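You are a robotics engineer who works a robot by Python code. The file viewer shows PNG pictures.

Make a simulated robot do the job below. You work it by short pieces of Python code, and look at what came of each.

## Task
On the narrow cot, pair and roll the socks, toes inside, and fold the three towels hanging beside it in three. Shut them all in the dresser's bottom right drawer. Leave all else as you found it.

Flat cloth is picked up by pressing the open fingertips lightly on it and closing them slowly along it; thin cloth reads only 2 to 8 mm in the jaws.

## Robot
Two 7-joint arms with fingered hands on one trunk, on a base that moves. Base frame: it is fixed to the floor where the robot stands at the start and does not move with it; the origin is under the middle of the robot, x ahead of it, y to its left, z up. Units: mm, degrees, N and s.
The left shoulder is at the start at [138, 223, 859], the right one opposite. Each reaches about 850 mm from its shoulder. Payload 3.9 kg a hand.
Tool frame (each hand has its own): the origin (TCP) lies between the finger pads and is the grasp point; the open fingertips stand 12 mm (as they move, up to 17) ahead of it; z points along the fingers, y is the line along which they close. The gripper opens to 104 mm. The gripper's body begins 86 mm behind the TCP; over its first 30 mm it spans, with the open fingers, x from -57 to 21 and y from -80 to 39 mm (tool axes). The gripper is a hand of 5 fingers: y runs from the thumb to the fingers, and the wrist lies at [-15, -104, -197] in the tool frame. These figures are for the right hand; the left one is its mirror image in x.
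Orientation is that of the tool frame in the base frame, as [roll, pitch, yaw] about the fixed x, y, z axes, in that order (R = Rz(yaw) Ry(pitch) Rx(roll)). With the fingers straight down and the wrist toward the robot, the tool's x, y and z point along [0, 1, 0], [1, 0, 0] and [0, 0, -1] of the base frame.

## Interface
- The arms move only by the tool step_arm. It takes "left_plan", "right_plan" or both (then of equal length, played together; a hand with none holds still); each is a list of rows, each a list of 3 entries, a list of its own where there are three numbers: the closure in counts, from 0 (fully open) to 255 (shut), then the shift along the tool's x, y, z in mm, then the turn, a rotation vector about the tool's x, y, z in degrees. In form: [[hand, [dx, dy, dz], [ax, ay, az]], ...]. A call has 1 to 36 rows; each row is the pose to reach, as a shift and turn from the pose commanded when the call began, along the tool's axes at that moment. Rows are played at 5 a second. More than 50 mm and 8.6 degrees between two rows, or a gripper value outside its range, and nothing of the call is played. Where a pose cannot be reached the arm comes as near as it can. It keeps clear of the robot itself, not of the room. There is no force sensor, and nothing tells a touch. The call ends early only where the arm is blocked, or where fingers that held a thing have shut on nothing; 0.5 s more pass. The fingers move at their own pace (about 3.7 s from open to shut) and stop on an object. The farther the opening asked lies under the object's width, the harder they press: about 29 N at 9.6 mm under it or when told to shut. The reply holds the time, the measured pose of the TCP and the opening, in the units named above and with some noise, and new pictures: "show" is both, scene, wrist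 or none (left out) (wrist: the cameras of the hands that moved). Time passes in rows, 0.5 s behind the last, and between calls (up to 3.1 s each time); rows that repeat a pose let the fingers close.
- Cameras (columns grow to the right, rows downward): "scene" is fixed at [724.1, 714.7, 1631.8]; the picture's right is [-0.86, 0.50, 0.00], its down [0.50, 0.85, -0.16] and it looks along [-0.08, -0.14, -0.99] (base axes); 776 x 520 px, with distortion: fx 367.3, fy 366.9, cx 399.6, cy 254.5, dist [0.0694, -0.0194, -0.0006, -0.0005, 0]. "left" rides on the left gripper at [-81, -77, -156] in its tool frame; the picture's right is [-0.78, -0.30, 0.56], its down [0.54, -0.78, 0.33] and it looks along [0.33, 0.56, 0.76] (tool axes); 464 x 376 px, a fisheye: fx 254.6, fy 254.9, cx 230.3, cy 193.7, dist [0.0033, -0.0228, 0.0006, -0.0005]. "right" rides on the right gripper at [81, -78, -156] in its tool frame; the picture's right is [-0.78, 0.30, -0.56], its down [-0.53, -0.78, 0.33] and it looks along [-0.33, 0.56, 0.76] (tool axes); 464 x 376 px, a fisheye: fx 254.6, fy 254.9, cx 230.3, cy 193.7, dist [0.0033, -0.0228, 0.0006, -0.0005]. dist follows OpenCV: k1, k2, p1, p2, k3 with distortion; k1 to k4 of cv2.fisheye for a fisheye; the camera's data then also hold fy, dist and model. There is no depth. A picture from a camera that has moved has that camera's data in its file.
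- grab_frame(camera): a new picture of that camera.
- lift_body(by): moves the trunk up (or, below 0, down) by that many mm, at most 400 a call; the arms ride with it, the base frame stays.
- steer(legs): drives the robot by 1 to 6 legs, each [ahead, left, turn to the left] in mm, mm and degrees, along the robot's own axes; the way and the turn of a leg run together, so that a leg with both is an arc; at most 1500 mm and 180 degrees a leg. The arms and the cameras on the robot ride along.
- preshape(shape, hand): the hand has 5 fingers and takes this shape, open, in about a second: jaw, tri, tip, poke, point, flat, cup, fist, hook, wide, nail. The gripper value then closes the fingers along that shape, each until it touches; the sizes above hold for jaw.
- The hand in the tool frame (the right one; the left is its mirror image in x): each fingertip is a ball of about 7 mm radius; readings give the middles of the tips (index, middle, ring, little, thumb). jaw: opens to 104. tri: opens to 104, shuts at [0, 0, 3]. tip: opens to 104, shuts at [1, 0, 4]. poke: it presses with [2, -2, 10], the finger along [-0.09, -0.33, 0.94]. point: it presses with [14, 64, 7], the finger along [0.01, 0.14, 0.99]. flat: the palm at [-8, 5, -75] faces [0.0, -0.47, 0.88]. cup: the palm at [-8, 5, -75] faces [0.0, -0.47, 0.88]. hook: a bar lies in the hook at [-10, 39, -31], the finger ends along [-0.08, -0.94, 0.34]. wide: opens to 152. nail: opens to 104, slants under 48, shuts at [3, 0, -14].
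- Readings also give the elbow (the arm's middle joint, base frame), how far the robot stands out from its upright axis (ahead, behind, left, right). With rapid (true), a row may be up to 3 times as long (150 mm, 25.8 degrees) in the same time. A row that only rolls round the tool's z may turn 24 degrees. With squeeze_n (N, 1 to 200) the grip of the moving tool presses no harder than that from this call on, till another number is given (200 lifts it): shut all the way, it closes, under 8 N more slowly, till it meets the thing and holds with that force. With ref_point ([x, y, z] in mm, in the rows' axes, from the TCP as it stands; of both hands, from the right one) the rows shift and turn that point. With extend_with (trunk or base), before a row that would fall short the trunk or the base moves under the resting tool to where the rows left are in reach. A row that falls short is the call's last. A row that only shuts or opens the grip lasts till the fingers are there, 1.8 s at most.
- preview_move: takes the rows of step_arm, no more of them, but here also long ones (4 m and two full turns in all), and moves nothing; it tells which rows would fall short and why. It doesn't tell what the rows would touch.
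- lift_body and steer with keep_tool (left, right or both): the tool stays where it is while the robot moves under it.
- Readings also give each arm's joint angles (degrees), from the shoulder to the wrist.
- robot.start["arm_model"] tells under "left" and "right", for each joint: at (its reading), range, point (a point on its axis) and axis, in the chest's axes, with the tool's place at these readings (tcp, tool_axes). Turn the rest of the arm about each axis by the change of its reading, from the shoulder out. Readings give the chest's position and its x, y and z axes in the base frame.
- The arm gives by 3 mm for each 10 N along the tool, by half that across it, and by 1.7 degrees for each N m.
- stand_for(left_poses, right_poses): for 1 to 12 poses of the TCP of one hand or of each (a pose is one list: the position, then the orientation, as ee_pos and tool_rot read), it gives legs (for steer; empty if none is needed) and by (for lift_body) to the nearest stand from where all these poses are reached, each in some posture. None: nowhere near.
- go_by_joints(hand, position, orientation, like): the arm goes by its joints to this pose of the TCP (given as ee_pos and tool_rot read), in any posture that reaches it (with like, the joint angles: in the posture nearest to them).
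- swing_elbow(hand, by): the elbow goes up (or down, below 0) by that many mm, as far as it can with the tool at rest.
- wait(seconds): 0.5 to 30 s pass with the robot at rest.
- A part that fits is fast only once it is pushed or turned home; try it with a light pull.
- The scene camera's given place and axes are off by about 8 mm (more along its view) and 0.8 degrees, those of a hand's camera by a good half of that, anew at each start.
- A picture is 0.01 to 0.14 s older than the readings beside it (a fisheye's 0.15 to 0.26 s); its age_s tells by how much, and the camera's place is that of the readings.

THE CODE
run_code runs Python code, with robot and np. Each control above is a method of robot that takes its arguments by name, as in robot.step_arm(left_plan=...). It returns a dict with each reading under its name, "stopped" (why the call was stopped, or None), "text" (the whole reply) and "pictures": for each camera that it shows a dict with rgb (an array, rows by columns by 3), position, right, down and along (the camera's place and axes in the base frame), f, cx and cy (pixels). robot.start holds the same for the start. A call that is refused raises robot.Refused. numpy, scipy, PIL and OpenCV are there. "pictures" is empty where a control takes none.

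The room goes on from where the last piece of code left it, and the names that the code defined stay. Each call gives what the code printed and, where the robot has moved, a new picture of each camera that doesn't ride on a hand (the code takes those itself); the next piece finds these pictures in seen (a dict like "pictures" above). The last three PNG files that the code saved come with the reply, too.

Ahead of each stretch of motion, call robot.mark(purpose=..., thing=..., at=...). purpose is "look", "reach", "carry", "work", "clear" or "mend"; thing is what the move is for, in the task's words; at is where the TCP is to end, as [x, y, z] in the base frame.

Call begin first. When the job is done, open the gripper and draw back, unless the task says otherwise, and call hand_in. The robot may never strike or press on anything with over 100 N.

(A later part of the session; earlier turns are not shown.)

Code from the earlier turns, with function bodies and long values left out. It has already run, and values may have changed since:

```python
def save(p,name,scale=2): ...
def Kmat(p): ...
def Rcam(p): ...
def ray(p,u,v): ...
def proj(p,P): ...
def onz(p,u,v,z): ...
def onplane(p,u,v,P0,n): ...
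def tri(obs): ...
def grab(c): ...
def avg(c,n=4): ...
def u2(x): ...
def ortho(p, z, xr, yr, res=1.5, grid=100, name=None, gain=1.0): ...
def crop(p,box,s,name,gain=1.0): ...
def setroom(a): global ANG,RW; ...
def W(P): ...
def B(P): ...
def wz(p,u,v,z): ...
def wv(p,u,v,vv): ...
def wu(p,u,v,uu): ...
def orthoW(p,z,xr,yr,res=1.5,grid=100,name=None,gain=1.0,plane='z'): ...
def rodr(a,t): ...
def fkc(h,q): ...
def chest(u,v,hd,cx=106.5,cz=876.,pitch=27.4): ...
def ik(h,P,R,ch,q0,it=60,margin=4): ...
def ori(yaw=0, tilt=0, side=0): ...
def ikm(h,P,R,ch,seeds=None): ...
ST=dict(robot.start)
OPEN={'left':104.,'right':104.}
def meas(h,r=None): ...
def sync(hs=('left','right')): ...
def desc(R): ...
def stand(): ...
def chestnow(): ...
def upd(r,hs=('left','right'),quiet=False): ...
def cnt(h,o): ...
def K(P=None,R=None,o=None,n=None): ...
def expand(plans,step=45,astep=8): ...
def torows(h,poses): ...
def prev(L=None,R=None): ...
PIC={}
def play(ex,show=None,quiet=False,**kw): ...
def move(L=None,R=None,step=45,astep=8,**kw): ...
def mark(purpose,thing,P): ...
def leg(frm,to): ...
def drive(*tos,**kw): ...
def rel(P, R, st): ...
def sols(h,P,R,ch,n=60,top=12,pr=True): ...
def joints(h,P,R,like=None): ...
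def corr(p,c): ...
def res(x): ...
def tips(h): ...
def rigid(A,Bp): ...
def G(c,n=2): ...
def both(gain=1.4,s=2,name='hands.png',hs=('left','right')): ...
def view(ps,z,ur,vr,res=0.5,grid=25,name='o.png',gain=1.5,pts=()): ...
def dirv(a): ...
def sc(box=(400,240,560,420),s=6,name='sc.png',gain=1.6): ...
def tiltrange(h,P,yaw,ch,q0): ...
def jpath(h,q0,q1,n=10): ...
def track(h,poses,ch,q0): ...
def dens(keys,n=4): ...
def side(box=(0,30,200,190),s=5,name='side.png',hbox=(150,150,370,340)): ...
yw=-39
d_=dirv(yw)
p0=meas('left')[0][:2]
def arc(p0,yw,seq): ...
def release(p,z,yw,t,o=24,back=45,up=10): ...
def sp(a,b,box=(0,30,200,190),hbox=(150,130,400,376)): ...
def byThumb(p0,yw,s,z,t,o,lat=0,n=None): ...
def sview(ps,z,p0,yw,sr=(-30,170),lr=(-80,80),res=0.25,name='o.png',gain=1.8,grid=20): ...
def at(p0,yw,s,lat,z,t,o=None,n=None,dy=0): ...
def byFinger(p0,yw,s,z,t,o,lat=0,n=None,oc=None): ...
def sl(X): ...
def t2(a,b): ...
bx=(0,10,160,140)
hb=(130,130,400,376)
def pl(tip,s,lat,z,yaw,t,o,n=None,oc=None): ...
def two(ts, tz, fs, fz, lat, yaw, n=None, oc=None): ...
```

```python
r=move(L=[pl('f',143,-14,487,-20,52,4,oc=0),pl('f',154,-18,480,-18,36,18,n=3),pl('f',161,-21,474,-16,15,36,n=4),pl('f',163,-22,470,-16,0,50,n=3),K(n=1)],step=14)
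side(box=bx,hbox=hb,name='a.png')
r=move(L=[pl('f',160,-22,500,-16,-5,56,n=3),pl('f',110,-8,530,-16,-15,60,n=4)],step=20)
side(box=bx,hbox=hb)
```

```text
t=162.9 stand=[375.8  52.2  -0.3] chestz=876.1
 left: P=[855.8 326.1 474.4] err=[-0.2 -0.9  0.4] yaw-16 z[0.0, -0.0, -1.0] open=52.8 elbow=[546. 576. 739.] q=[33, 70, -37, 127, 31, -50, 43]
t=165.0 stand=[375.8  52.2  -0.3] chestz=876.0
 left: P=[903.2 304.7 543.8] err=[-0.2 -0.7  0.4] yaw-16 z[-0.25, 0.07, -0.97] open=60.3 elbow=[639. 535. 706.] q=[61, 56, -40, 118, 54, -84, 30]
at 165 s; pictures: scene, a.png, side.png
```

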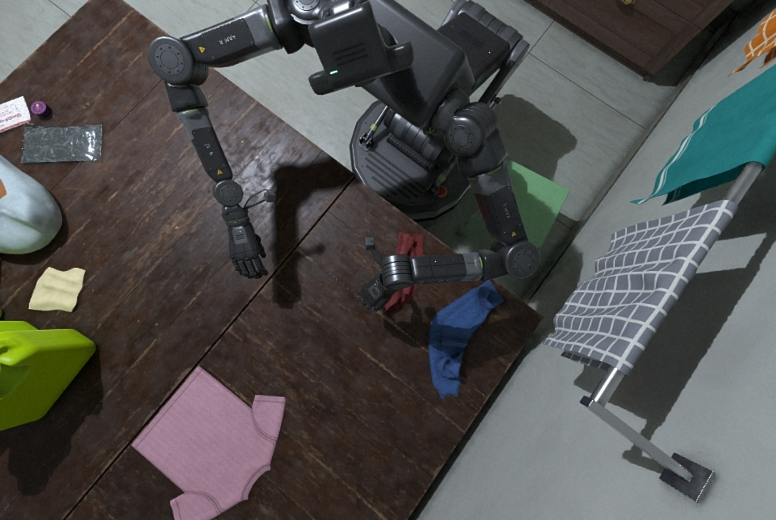

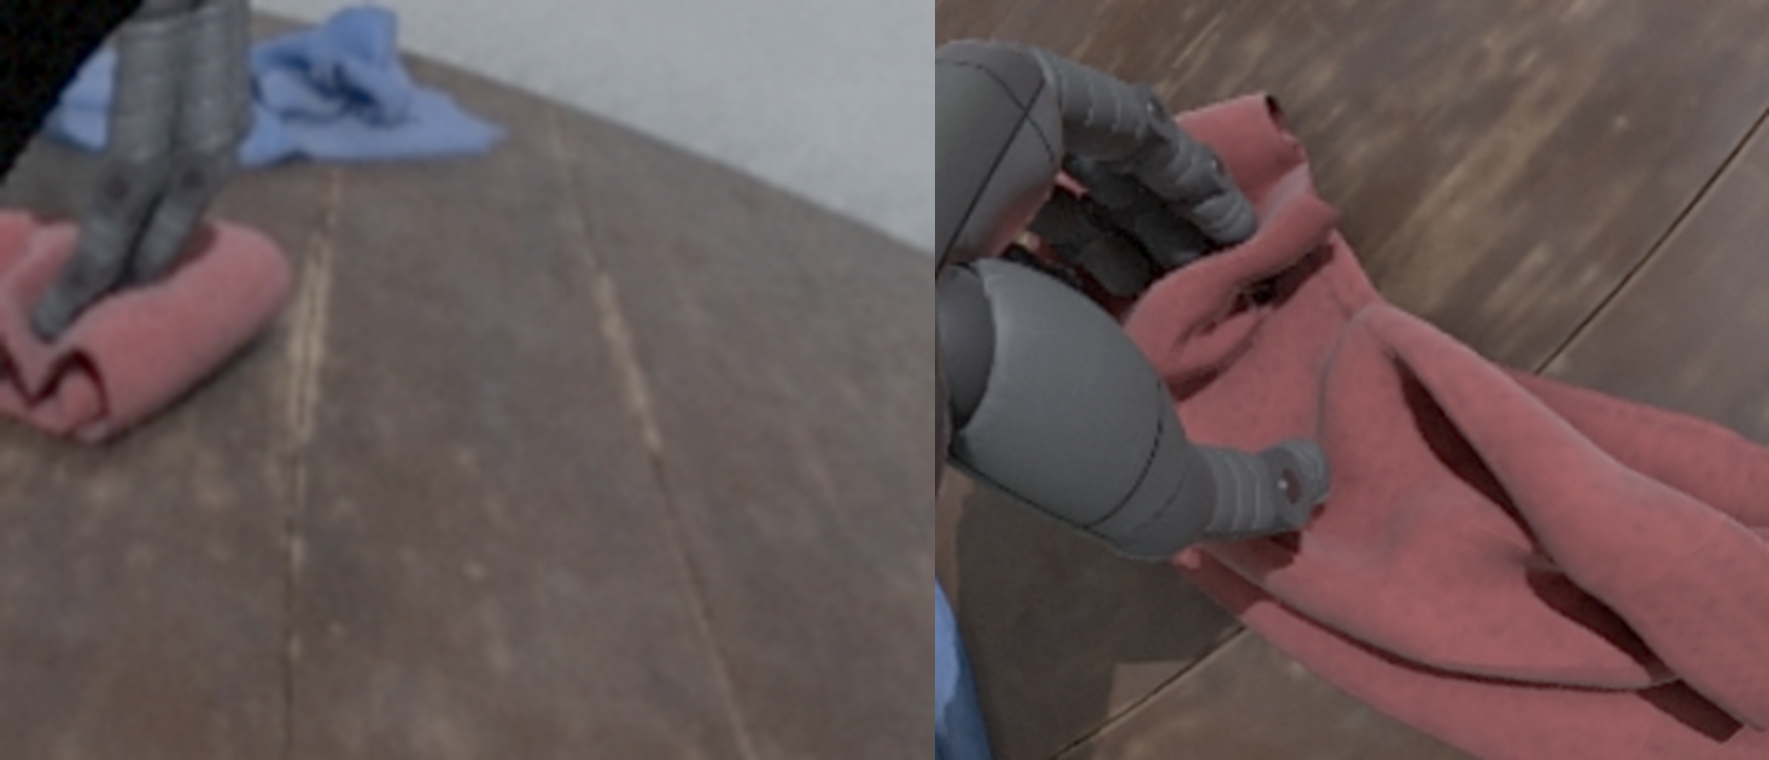

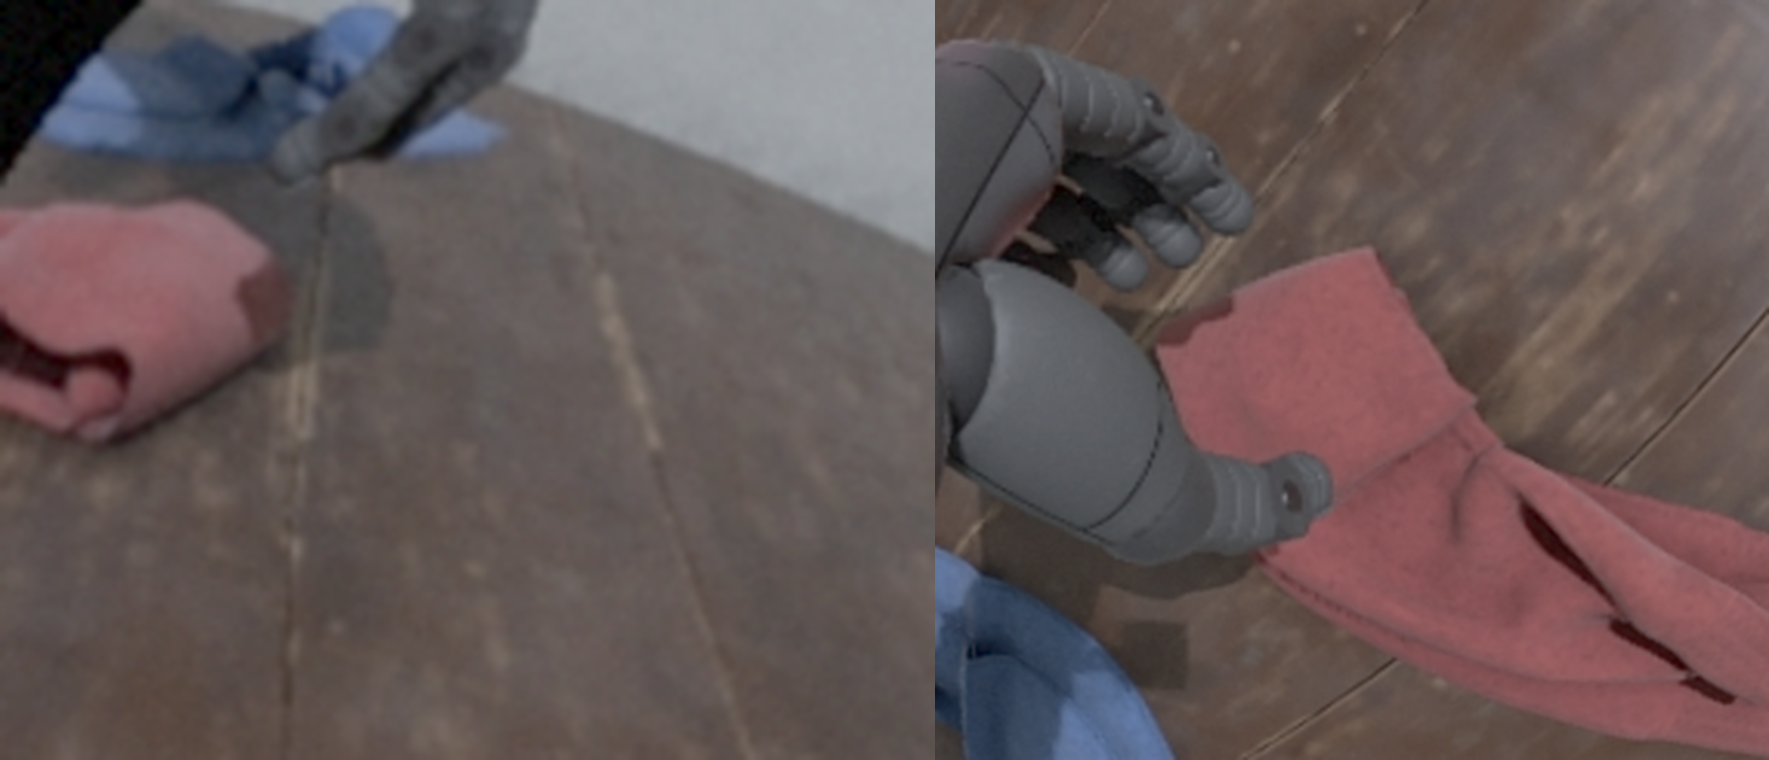

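```python
view([PIC['left']],475,(680,1000),(200,440),0.3,25,gain=1.7)
sc((340,215,450,335),8)
for nm,a,b in [('farR',(105,420),(1372,248)),('farL',(282,275),(1160,350))]:
    X,e_=sp(a,b,bx,hb); print(nm,X,e_)
```

```text
farR [911.  279.6 466.2] 6.5
farL [945.5 360.2 476.3] 1.8
at 165 s; pictures: o.png, sc.png
```

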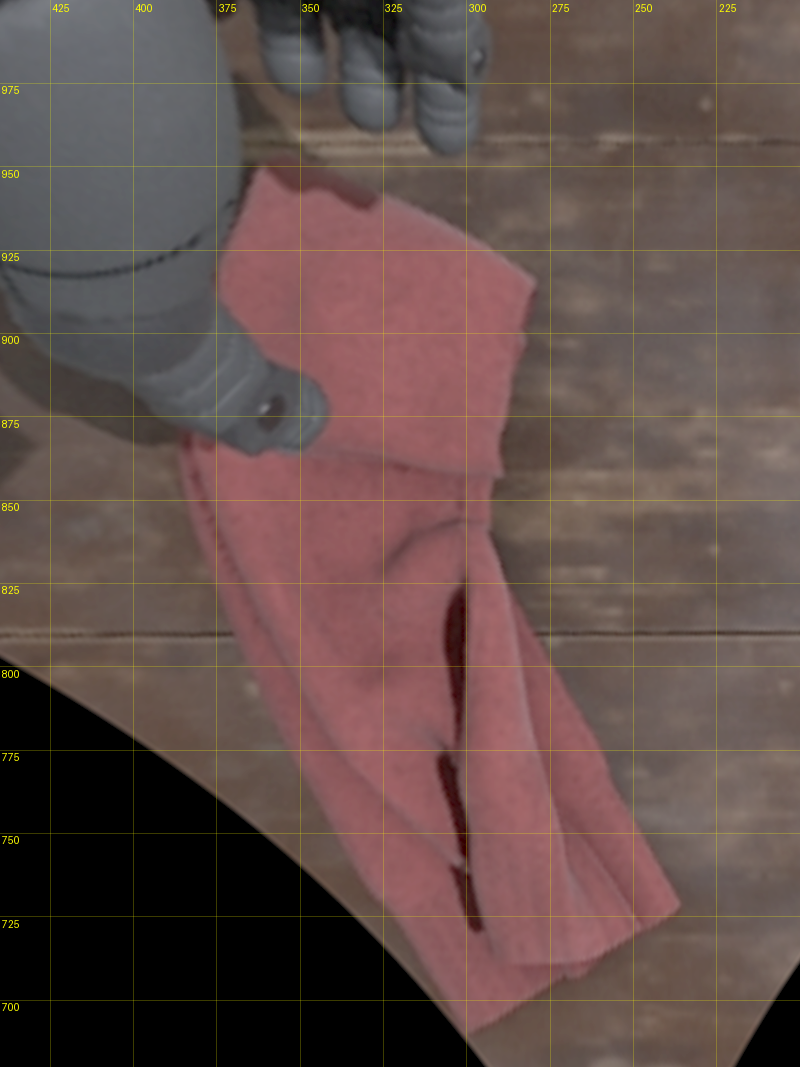

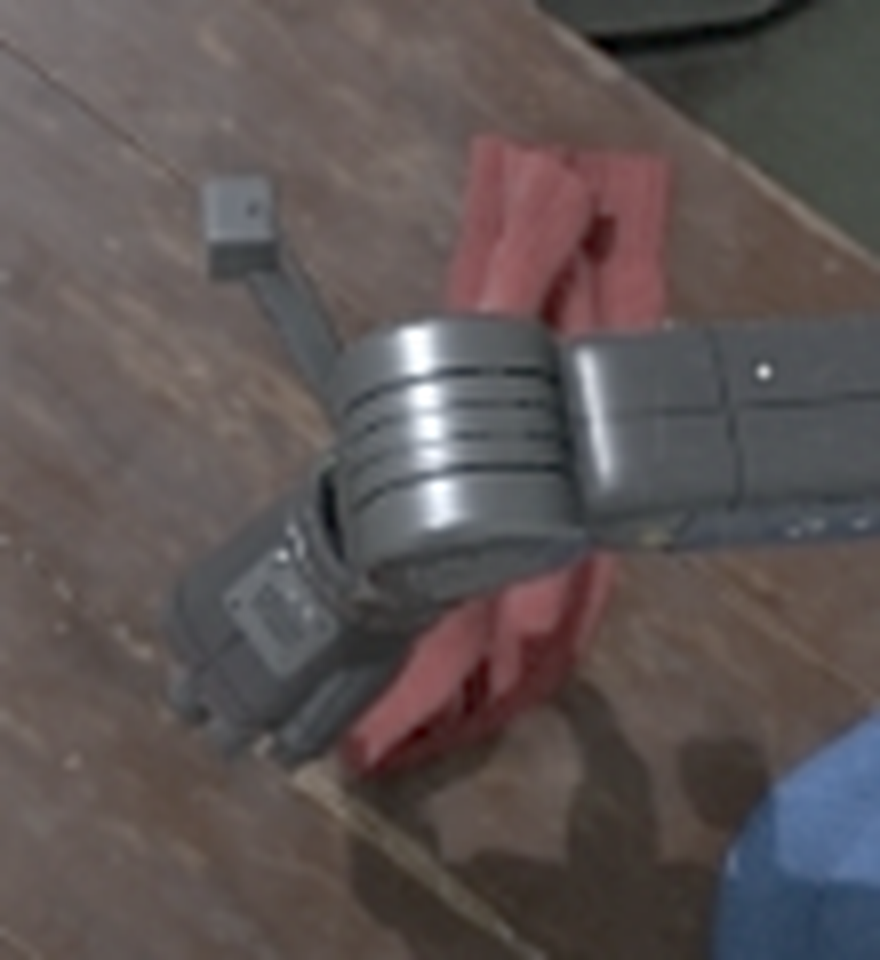

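```python
p0=np.array([930,320.]); yw=-20; d_=dirv(yw)
mark('work','red socks',(*(p0-26*d_),466))
r=move(L=[two(42,505,-22,490,-6,-20,n=2),two(40,474,-16,458,-6,-20,n=4),two(38,470,-14,455.5,-6,-20,n=1),pl('c',26,-6,463,-20,-15,0,n=9),K(n=2)],step=16,squeeze_n=20)
print(ST['left_fingertips']); side(box=bx,hbox=hb)
```

```text
t=169.0 stand=[375.8  52.2  -0.3] chestz=875.5
 left: P=[904.6 322.1 465.4] err=[ 1.1 -1.2  2.4] yaw-20 z[-0.24, 0.09, -0.97] open=13.8 elbow=[618. 536. 692.] q=[54, 56, -43, 110, 50, -70, 22]
[[-7.0, 13.7, 3.9], [9.9, 14.0, 2.3], [26.8, 9.6, 1.2], [42.7, 10.9, -12.5], [-3.0, -7.0, 0.2]]
at 170 s; pictures: scene, side.png
```

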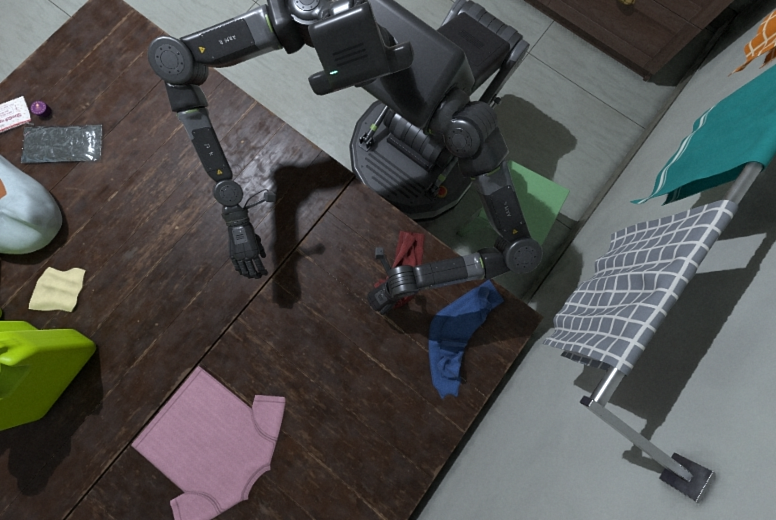

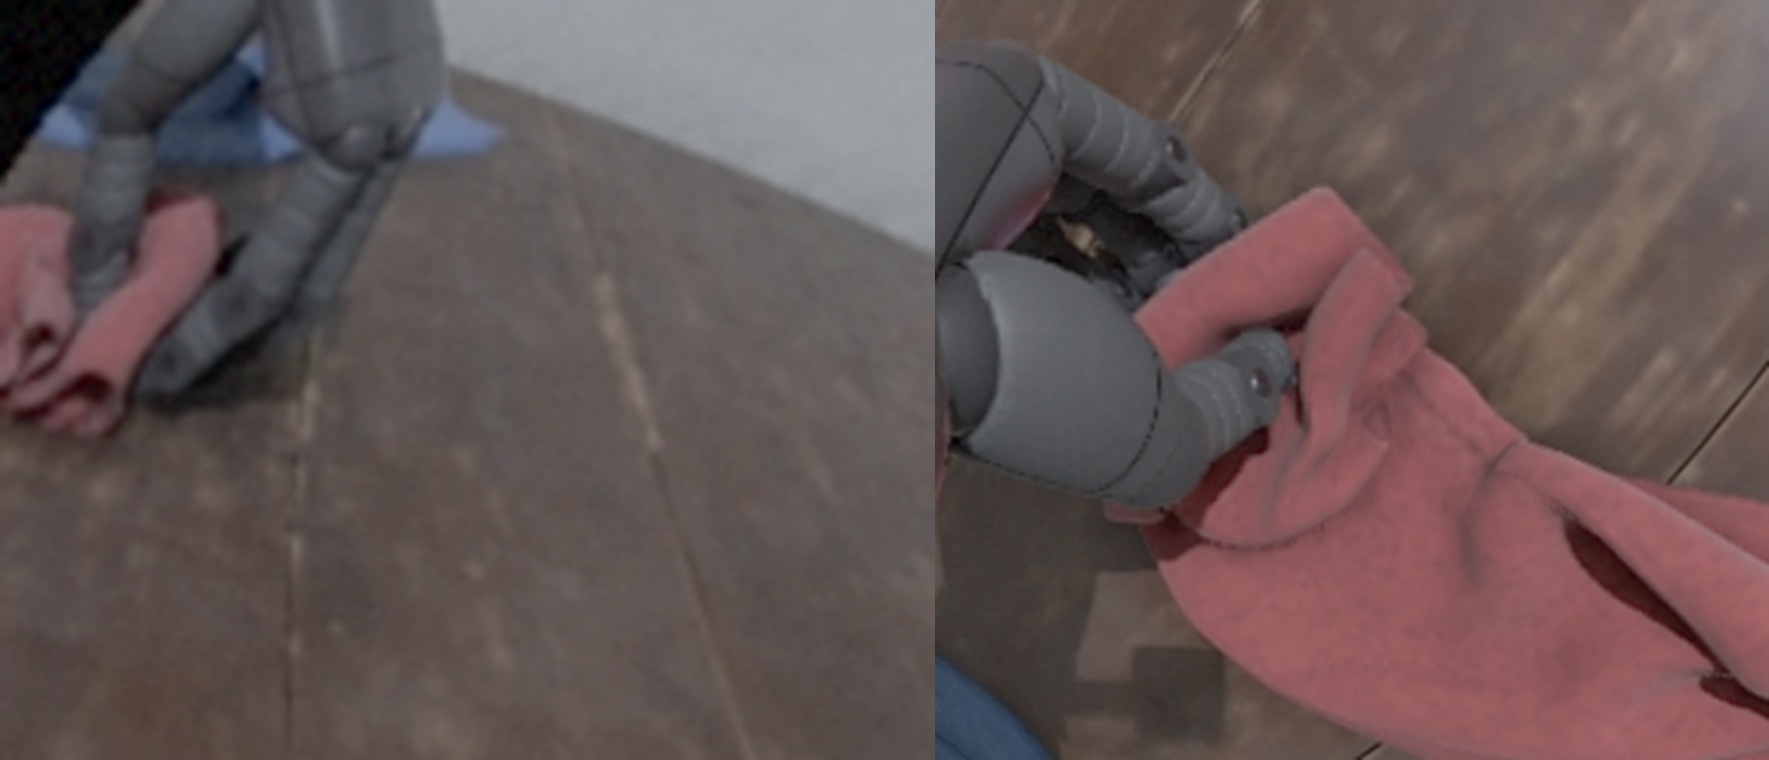

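```python
p0=meas('left')[0][:2].copy(); yw=10; d_=dirv(yw)
mark('work','red socks',(*p0,490))
r=move(L=[pl('c',-20,0,480,-14,-8,0),pl('c',-50,2,502,-5,0,0),pl('c',-66,4,520,4,10,0),pl('c',-50,5,522,9,25,0),pl('c',-22,5,510,12,42,0),pl('c',0,4,492,14,54,0)],step=16)
side(box=bx,hbox=hb)
```

```text
t=173.7 stand=[375.8  52.2  -0.3] chestz=876.6
 left: P=[903.4 325.  491.8] err=[-0.5 -1.  -0.2] yaw14 z[0.78, 0.2, -0.59] open=13.4 elbow=[452. 466. 602.] q=[10, 38, -31, 115, -79, -55, 105]
at 174 s; pictures: scene, side.png
```

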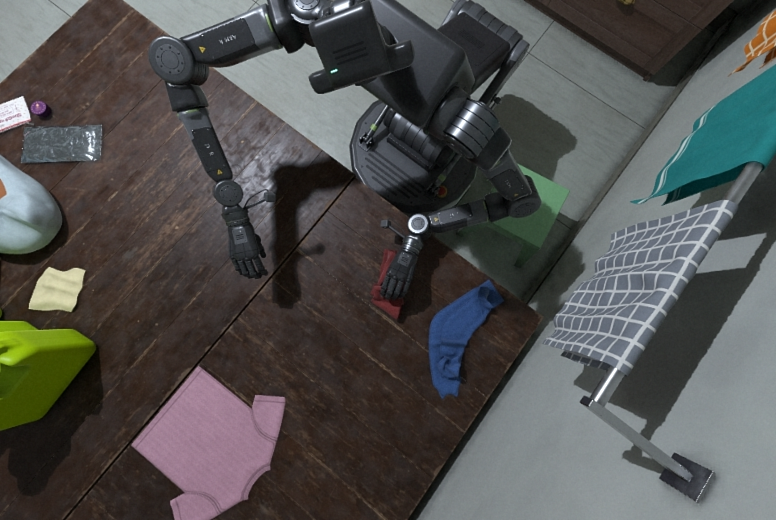

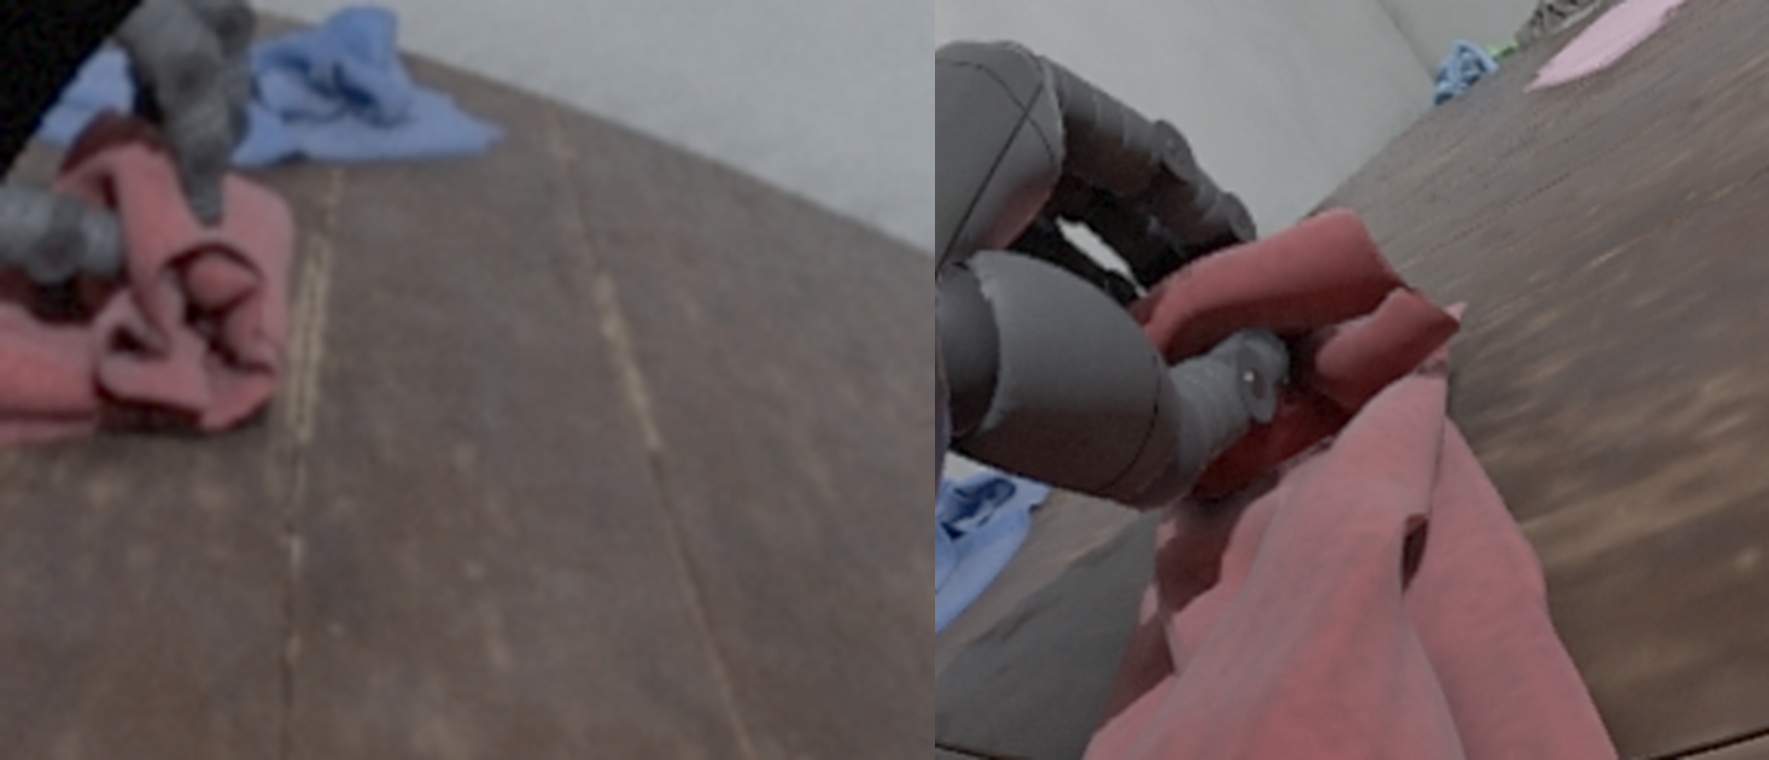

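```python
r=move(L=[pl('f',6,4,494,14,50,13,oc=0),pl('f',16,3,487,15,36,26,n=3),pl('f',23,2,480,15,15,42,n=4),pl('f',25,2,476,15,2,54,n=3),K(n=1),pl('f',22,2,505,15,-3,58,n=3),pl('f',-45,2,535,15,-12,62,n=4)],step=18)
side(box=bx,hbox=hb)
view([PIC['left']],478,(740,1020),(220,440),0.3,25,gain=1.7)
sc((340,215,450,335),8)
```

```text
t=178.6 stand=[375.8  52.2  -0.3] chestz=876.1
 left: P=[913.3 321.8 546.4] err=[-0.1 -0.7 -0.4] yaw15 z[-0.2, -0.05, -0.98] open=62.0 elbow=[629. 486. 637.] q=[50, 42, -22, 120, 33, -101, 48]
at 179 s; pictures: scene, side.png, o.png, sc.png
```

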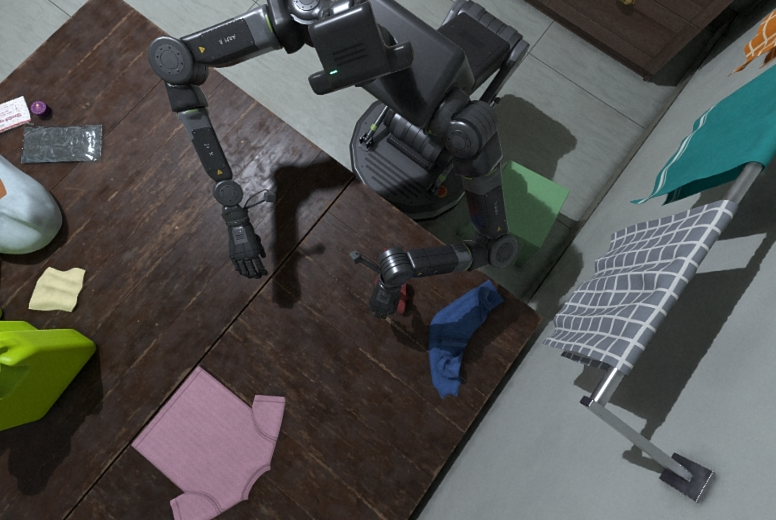

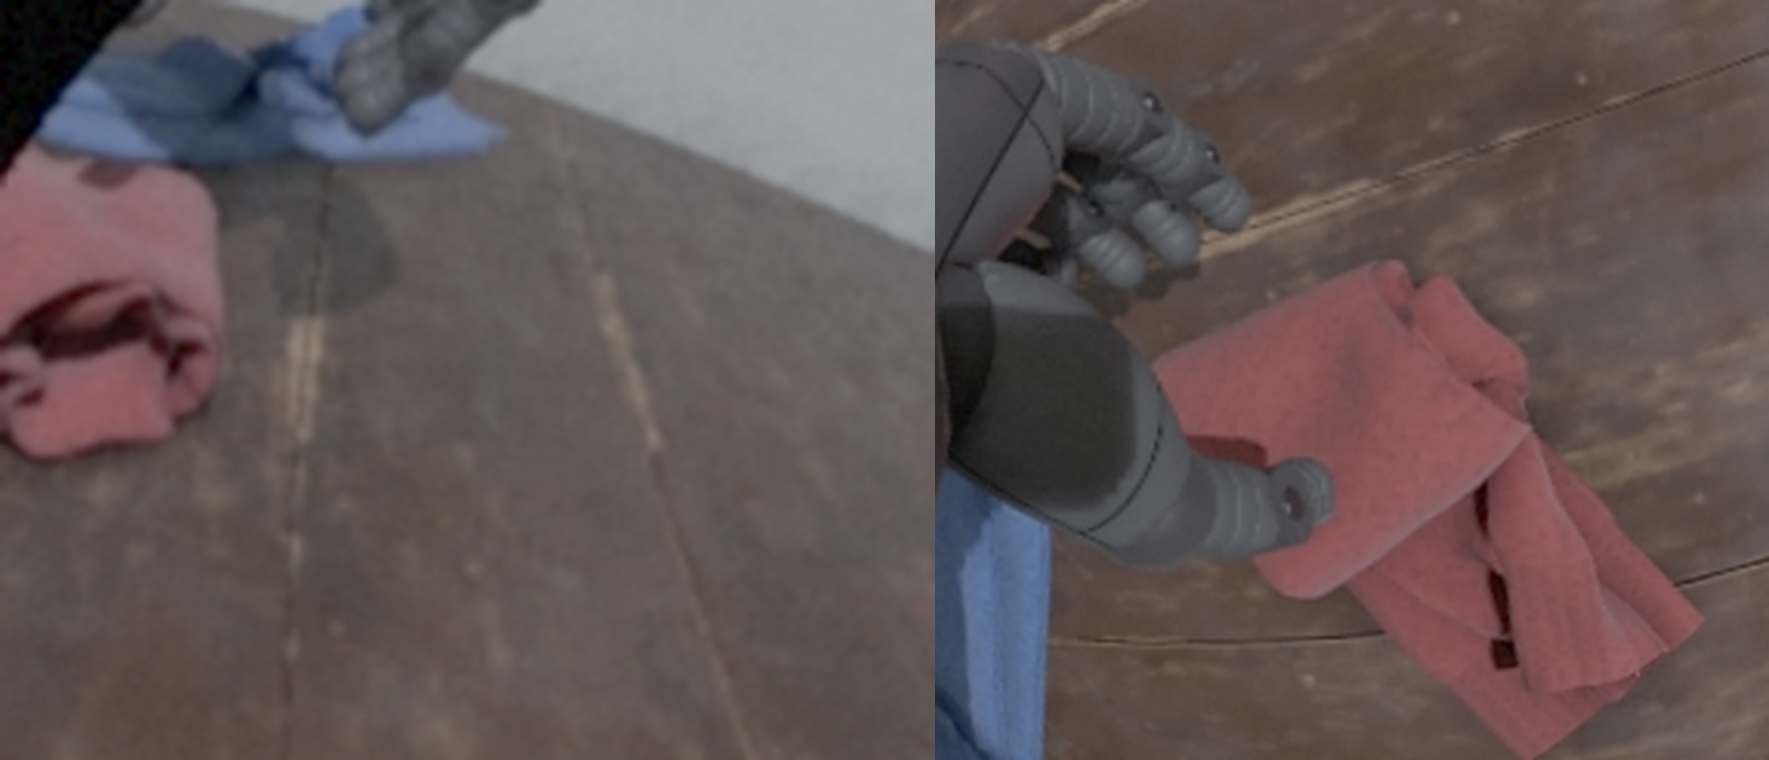

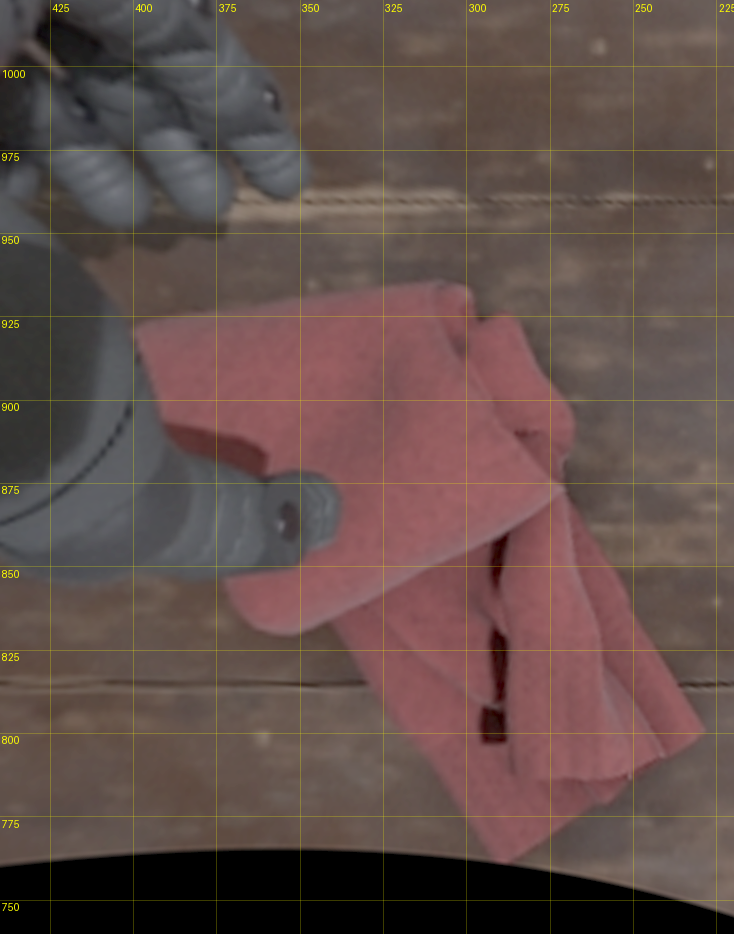

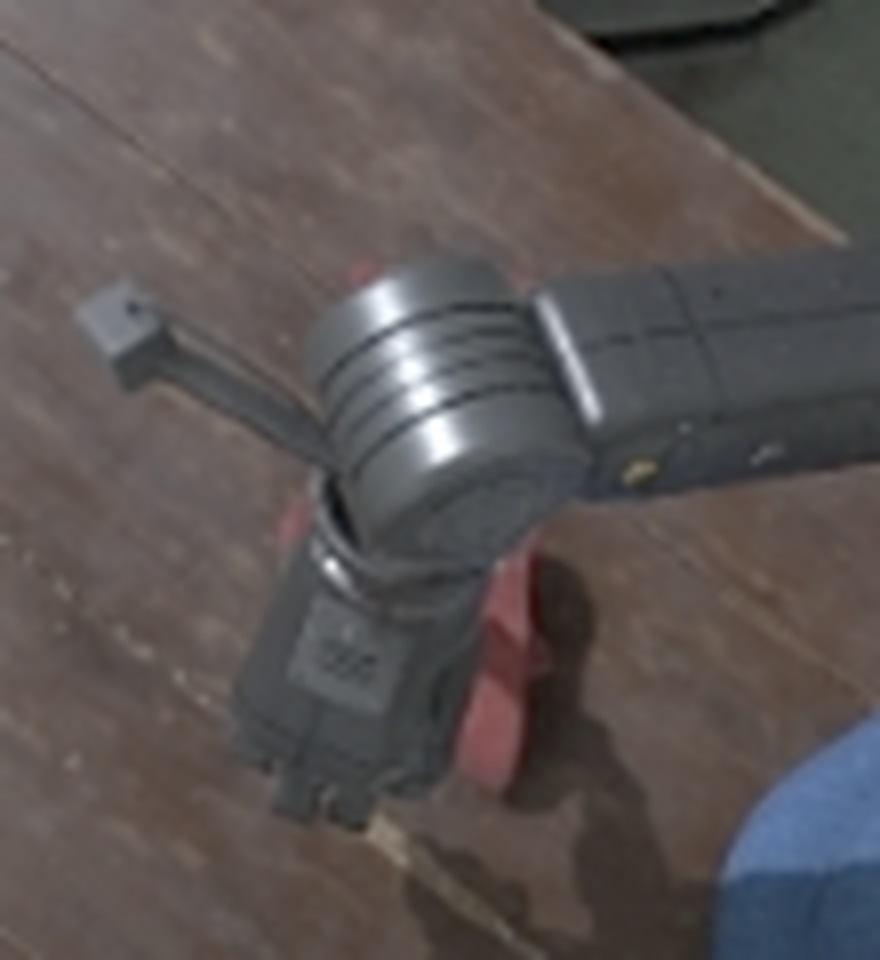

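```python
mark('reach','red socks',(930,360,530))
r=robot.preshape(shape='flat',hand='left'); upd(r,['left']); print(ST['left_fingertips'],ST['left_opening'])
OPEN['left']=104.
r=drive((270,45,0))
r=move(L=[K((930,360,540),ori(28,28))],R=[K((930,-20,540),ori(62,25))],step=35)
print(ST['left_fingertips'])
both(gain=1.6)
```

```text
t=179.5 stand=[375.8  52.2  -0.3] chestz=876.1
 left: P=[913.5 321.8 546.4] err=[-0.  -0.6 -0.4] yaw15 z[-0.2, -0.05, -0.98] open=96.0 elbow=[628. 487. 637.] q=[50, 42, -22, 120, 33, -101, 49]
[[-11.2, 94.1, -22.4], [9.5, 102.7, -16.8], [32.0, 90.5, -17.6], [54.0, 71.9, -32.0], [-47.0, 52.4, -46.1]] 96.0
t=181.2 stand=[271.2  45.4   0.1] chestz=876.1
 left: P=[808.  317.9 546.5] err=[0. 0. 0.] yaw15 z[-0.2, -0.06, -0.98] open=96.0 elbow=[522. 481. 637.] q=[50, 42, -22, 120, 33, -101, 48]
 right: P=[955.8 -14.2 539.1] err=[0. 0. 0.] yaw50 z[0.27, 0.33, -0.91] open=49.0 elbow=[ 682. -363.  826.] q=[112, 37, -116, 89, -25, -4, 113]
t=183.6 stand=[271.2  45.4   0.1] chestz=875.9
 left: P=[930.1 359.6 540.4] err=[ 0.1 -0.4  0.4] yaw28 z[0.41, 0.22, -0.88] open=96.0 elbow=[512. 454. 610.] q=[46, 37, -31, 110, -16, -74, 66]
 right: P=[929.8 -19.7 539.6] err=[-0.2  0.3 -0.4] yaw62 z[0.2, 0.37, -0.91] open=49.0 elbow=[ 664. -382.  804.] q=[106, 41, -107, 88, -30, 11, 106]
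[[-12.2, 95.9, -23.7], [11.0, 106.5, -18.8], [31.6, 97.7, -24.5], [54.9, 75.5, -35.9], [-38.5, 55.6, -46.4]]
at 184 s; pictures: scene, hands.png
```

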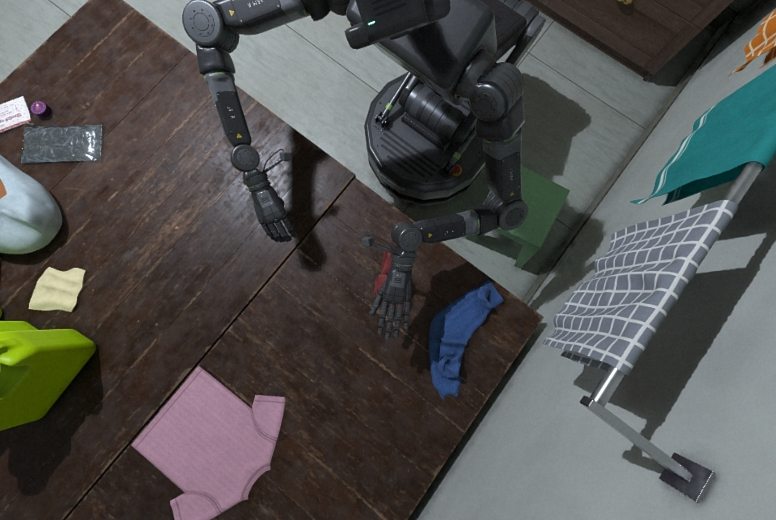

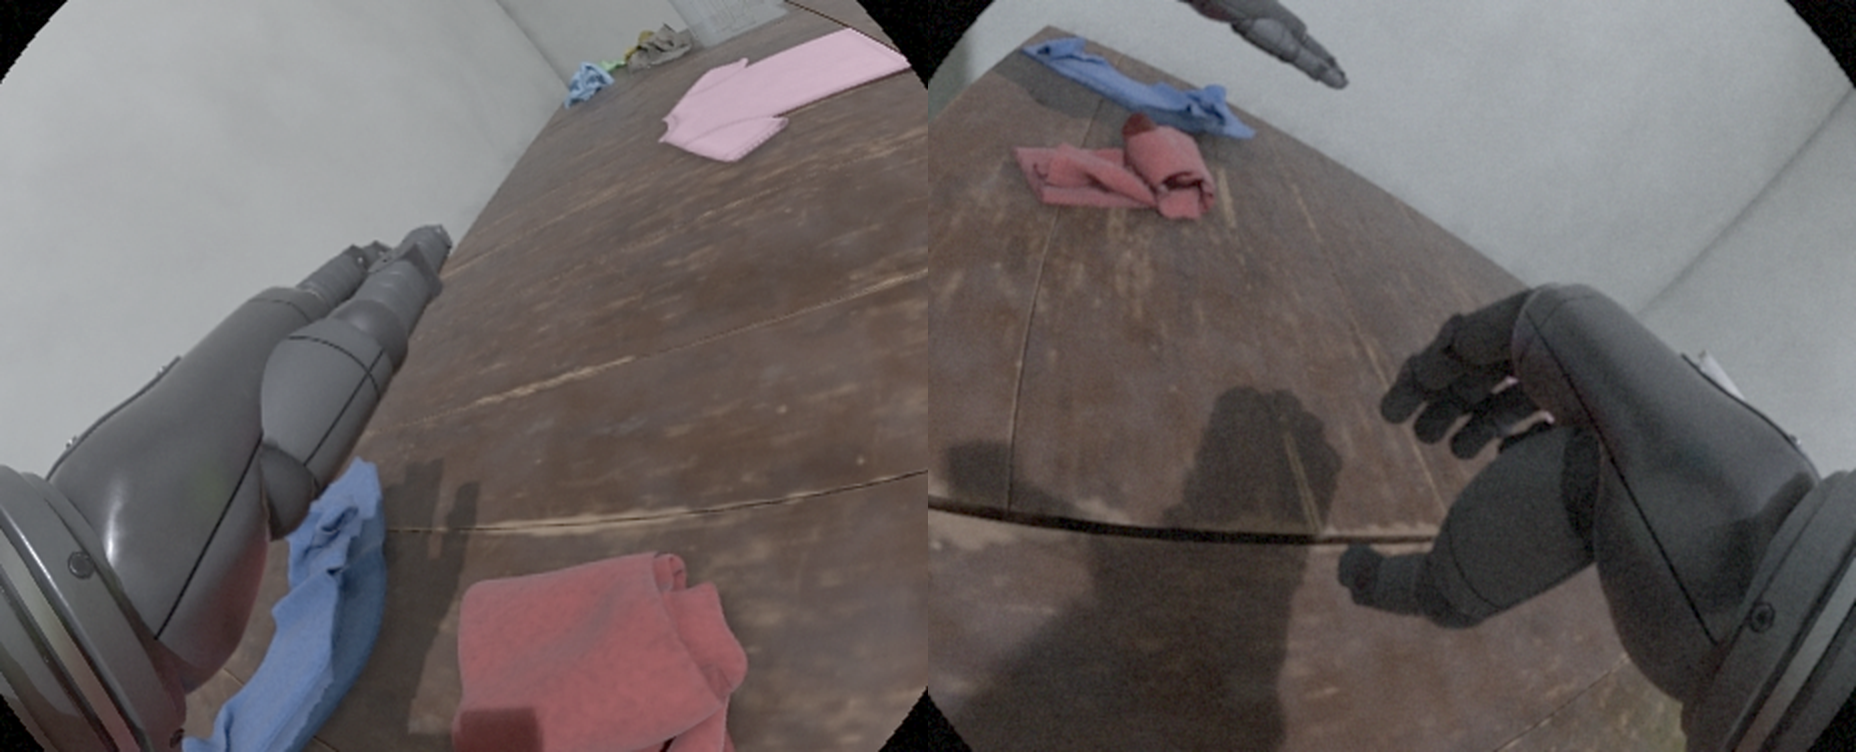

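```python
PIC['right']=G('right',8)
crop(PIC['right'],(30,0,230,130),7,'r.png',1.6)
P,R=meas('left')
for nm,q in [('palm',[8,5,-75]),('mid',[11,106.5,-18.8]),('idx',[-12,96,-23.7]),('thumb',[-38.5,55.6,-46.4]),('heel',[8,-30,-94]),('wrist',[15,-104,-197]),('cam',[-81,-77,-156])]:
    X=P+R@np.array(q); print(nm,X,proj(PIC['right'],B(X)))
print(W(tri([(PIC['right'],u2(1205-928),u2(178)),(PIC['left'],u2(668),u2(555))])[0]))
print(W(tri([(PIC['right'],u2(1168-928),u2(218)),(PIC['left'],u2(745),u2(670))])[0]))
sc((340,215,450,335),8)
```

```text
palm [899.2 352.2 609. ] [[168.   19.2]]
mid [1000.2  409.4  606.8] [[203.3  39.3]]
idx [1000.8  383.6  606.3] [[206.7  43.1]]
thumb [972.4 338.5 607.4] [[201.9  41.7]]
heel [864.1 333.5 609.4] [[152.3  11.2]]
wrist [760.5 286.3 665.8] [[118.9 -45.5]]
cam [843.6 221.8 642.2] [[162.1  -4.9]]
[915.3 294.2 492.3]
[891.4 270.1 455.1]
at 184 s; pictures: r.png, sc.png
```

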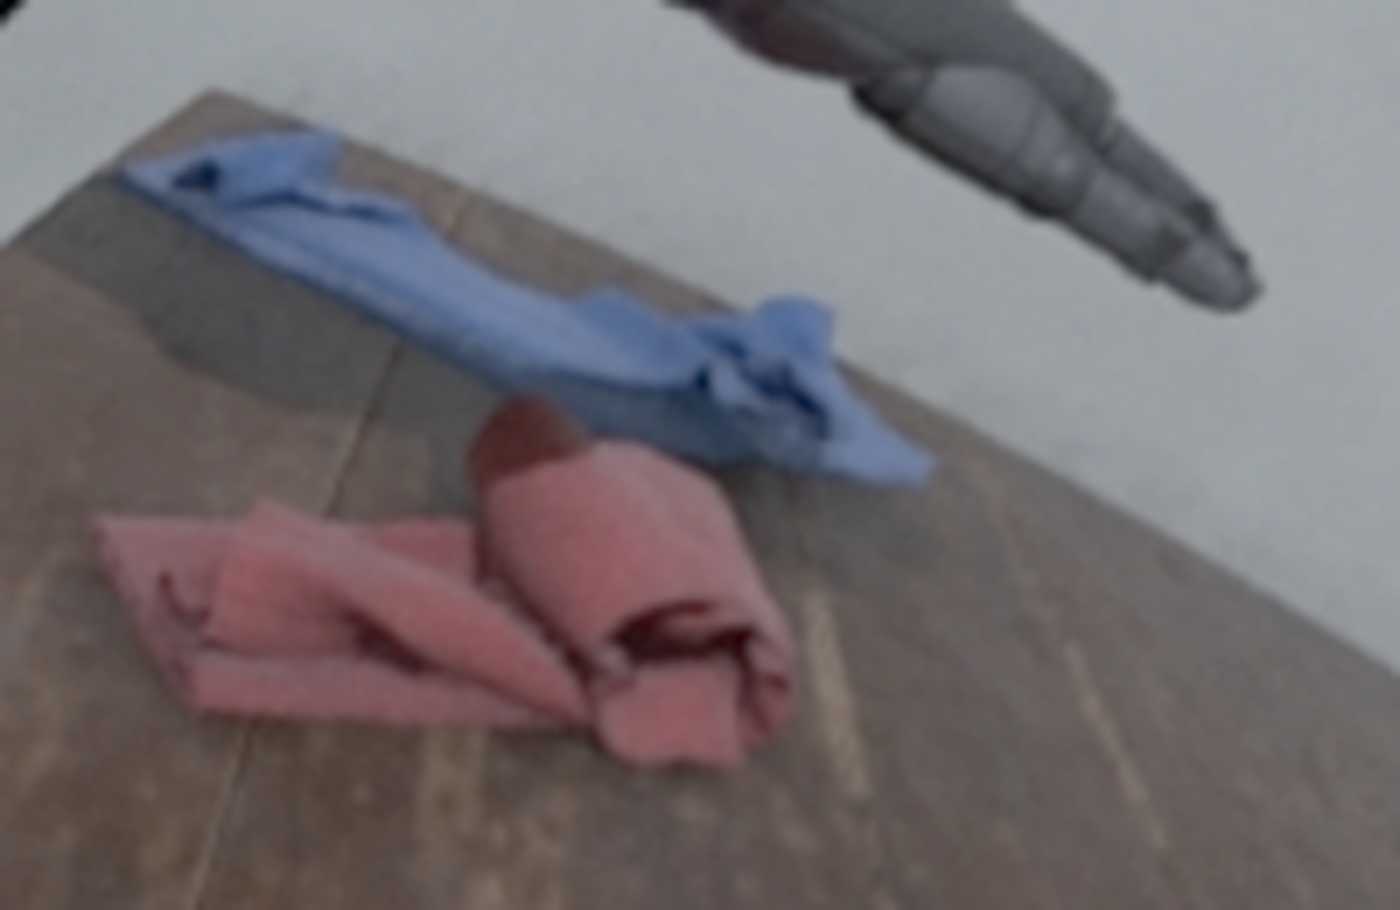

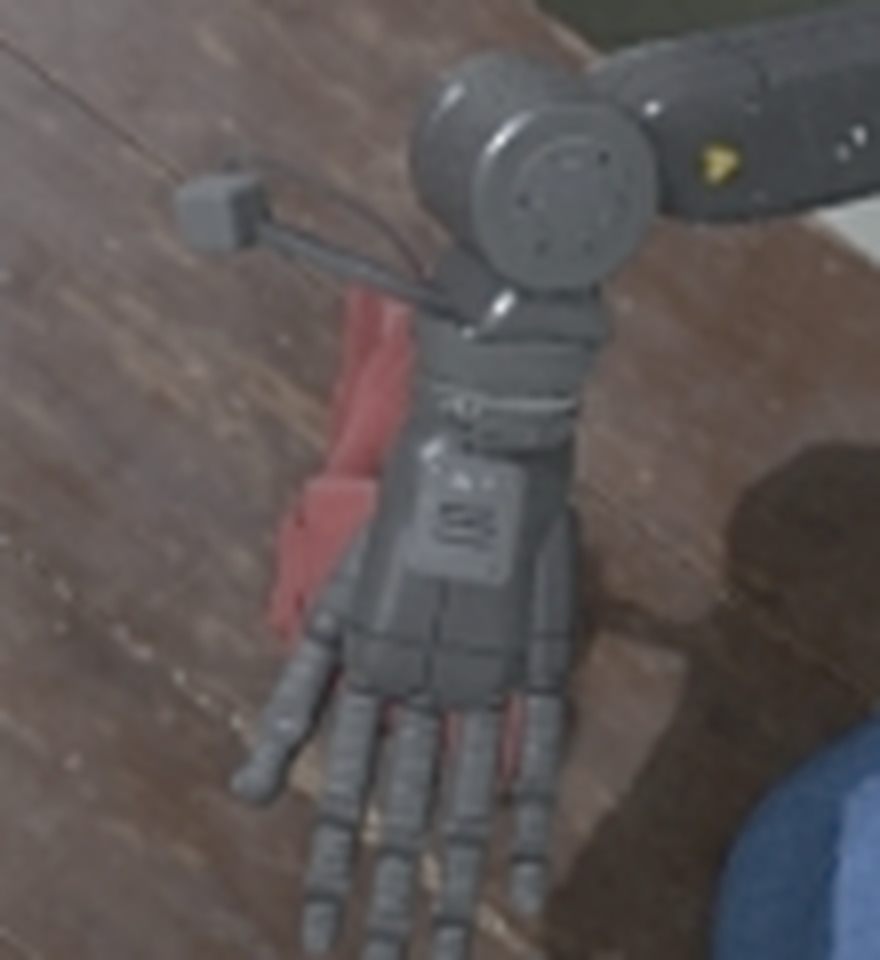

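```python
def palm(C,yaw,a,gap,n=None,tilt=28):
    # the point 'a' mm along the flat hand stands over C, its underside 'gap' above the cot
    R=ori(yaw,tilt); q=np.array([10,5,-75.])+a*np.array([0,0.883,0.469])+6*np.array([0,-0.469,0.883])
    return K(np.array([C[0],C[1],451+gap])-R@q,R,None,n)
C=np.array([890,330.]); yr=28
_=prev(L=[palm(C,yr,-25,38),palm(C-125*dirv(yr),yr,100,38)])
mark('work','red socks',palm(C-125*dirv(yr),yr,100,38)['P'])
r=move(L=[palm(C,yr,-25,70),palm(C,yr,-25,38,n=3),palm(C-55*dirv(yr),yr,30,38,n=8)],step=30)
PIC['right']=G('right',8); crop(PIC['right'],(0,0,200,130),7,'r.png',1.6); both(hs=('left',))
```

```text
every row is in reach
left fingertips at the last pose, as now bent (base frame): [[640.0, 533.0, 493.0], [629.0, 557.0, 493.0], [607.0, 563.0, 494.0], [573.0, 559.0, 494.0], [632.0, 480.0, 494.0]]
t=186.8 stand=[271.2  45.4   0.1] chestz=876.2
 left: P=[846.5 295.4 427. ] err=[-0.3 -0.4  0.6] yaw28 z[0.42, 0.22, -0.88] open=96.0 elbow=[440. 413. 567.] q=[30, 29, -37, 108, -39, -71, 80]
at 187 s; pictures: scene, r.png, hands.png
```

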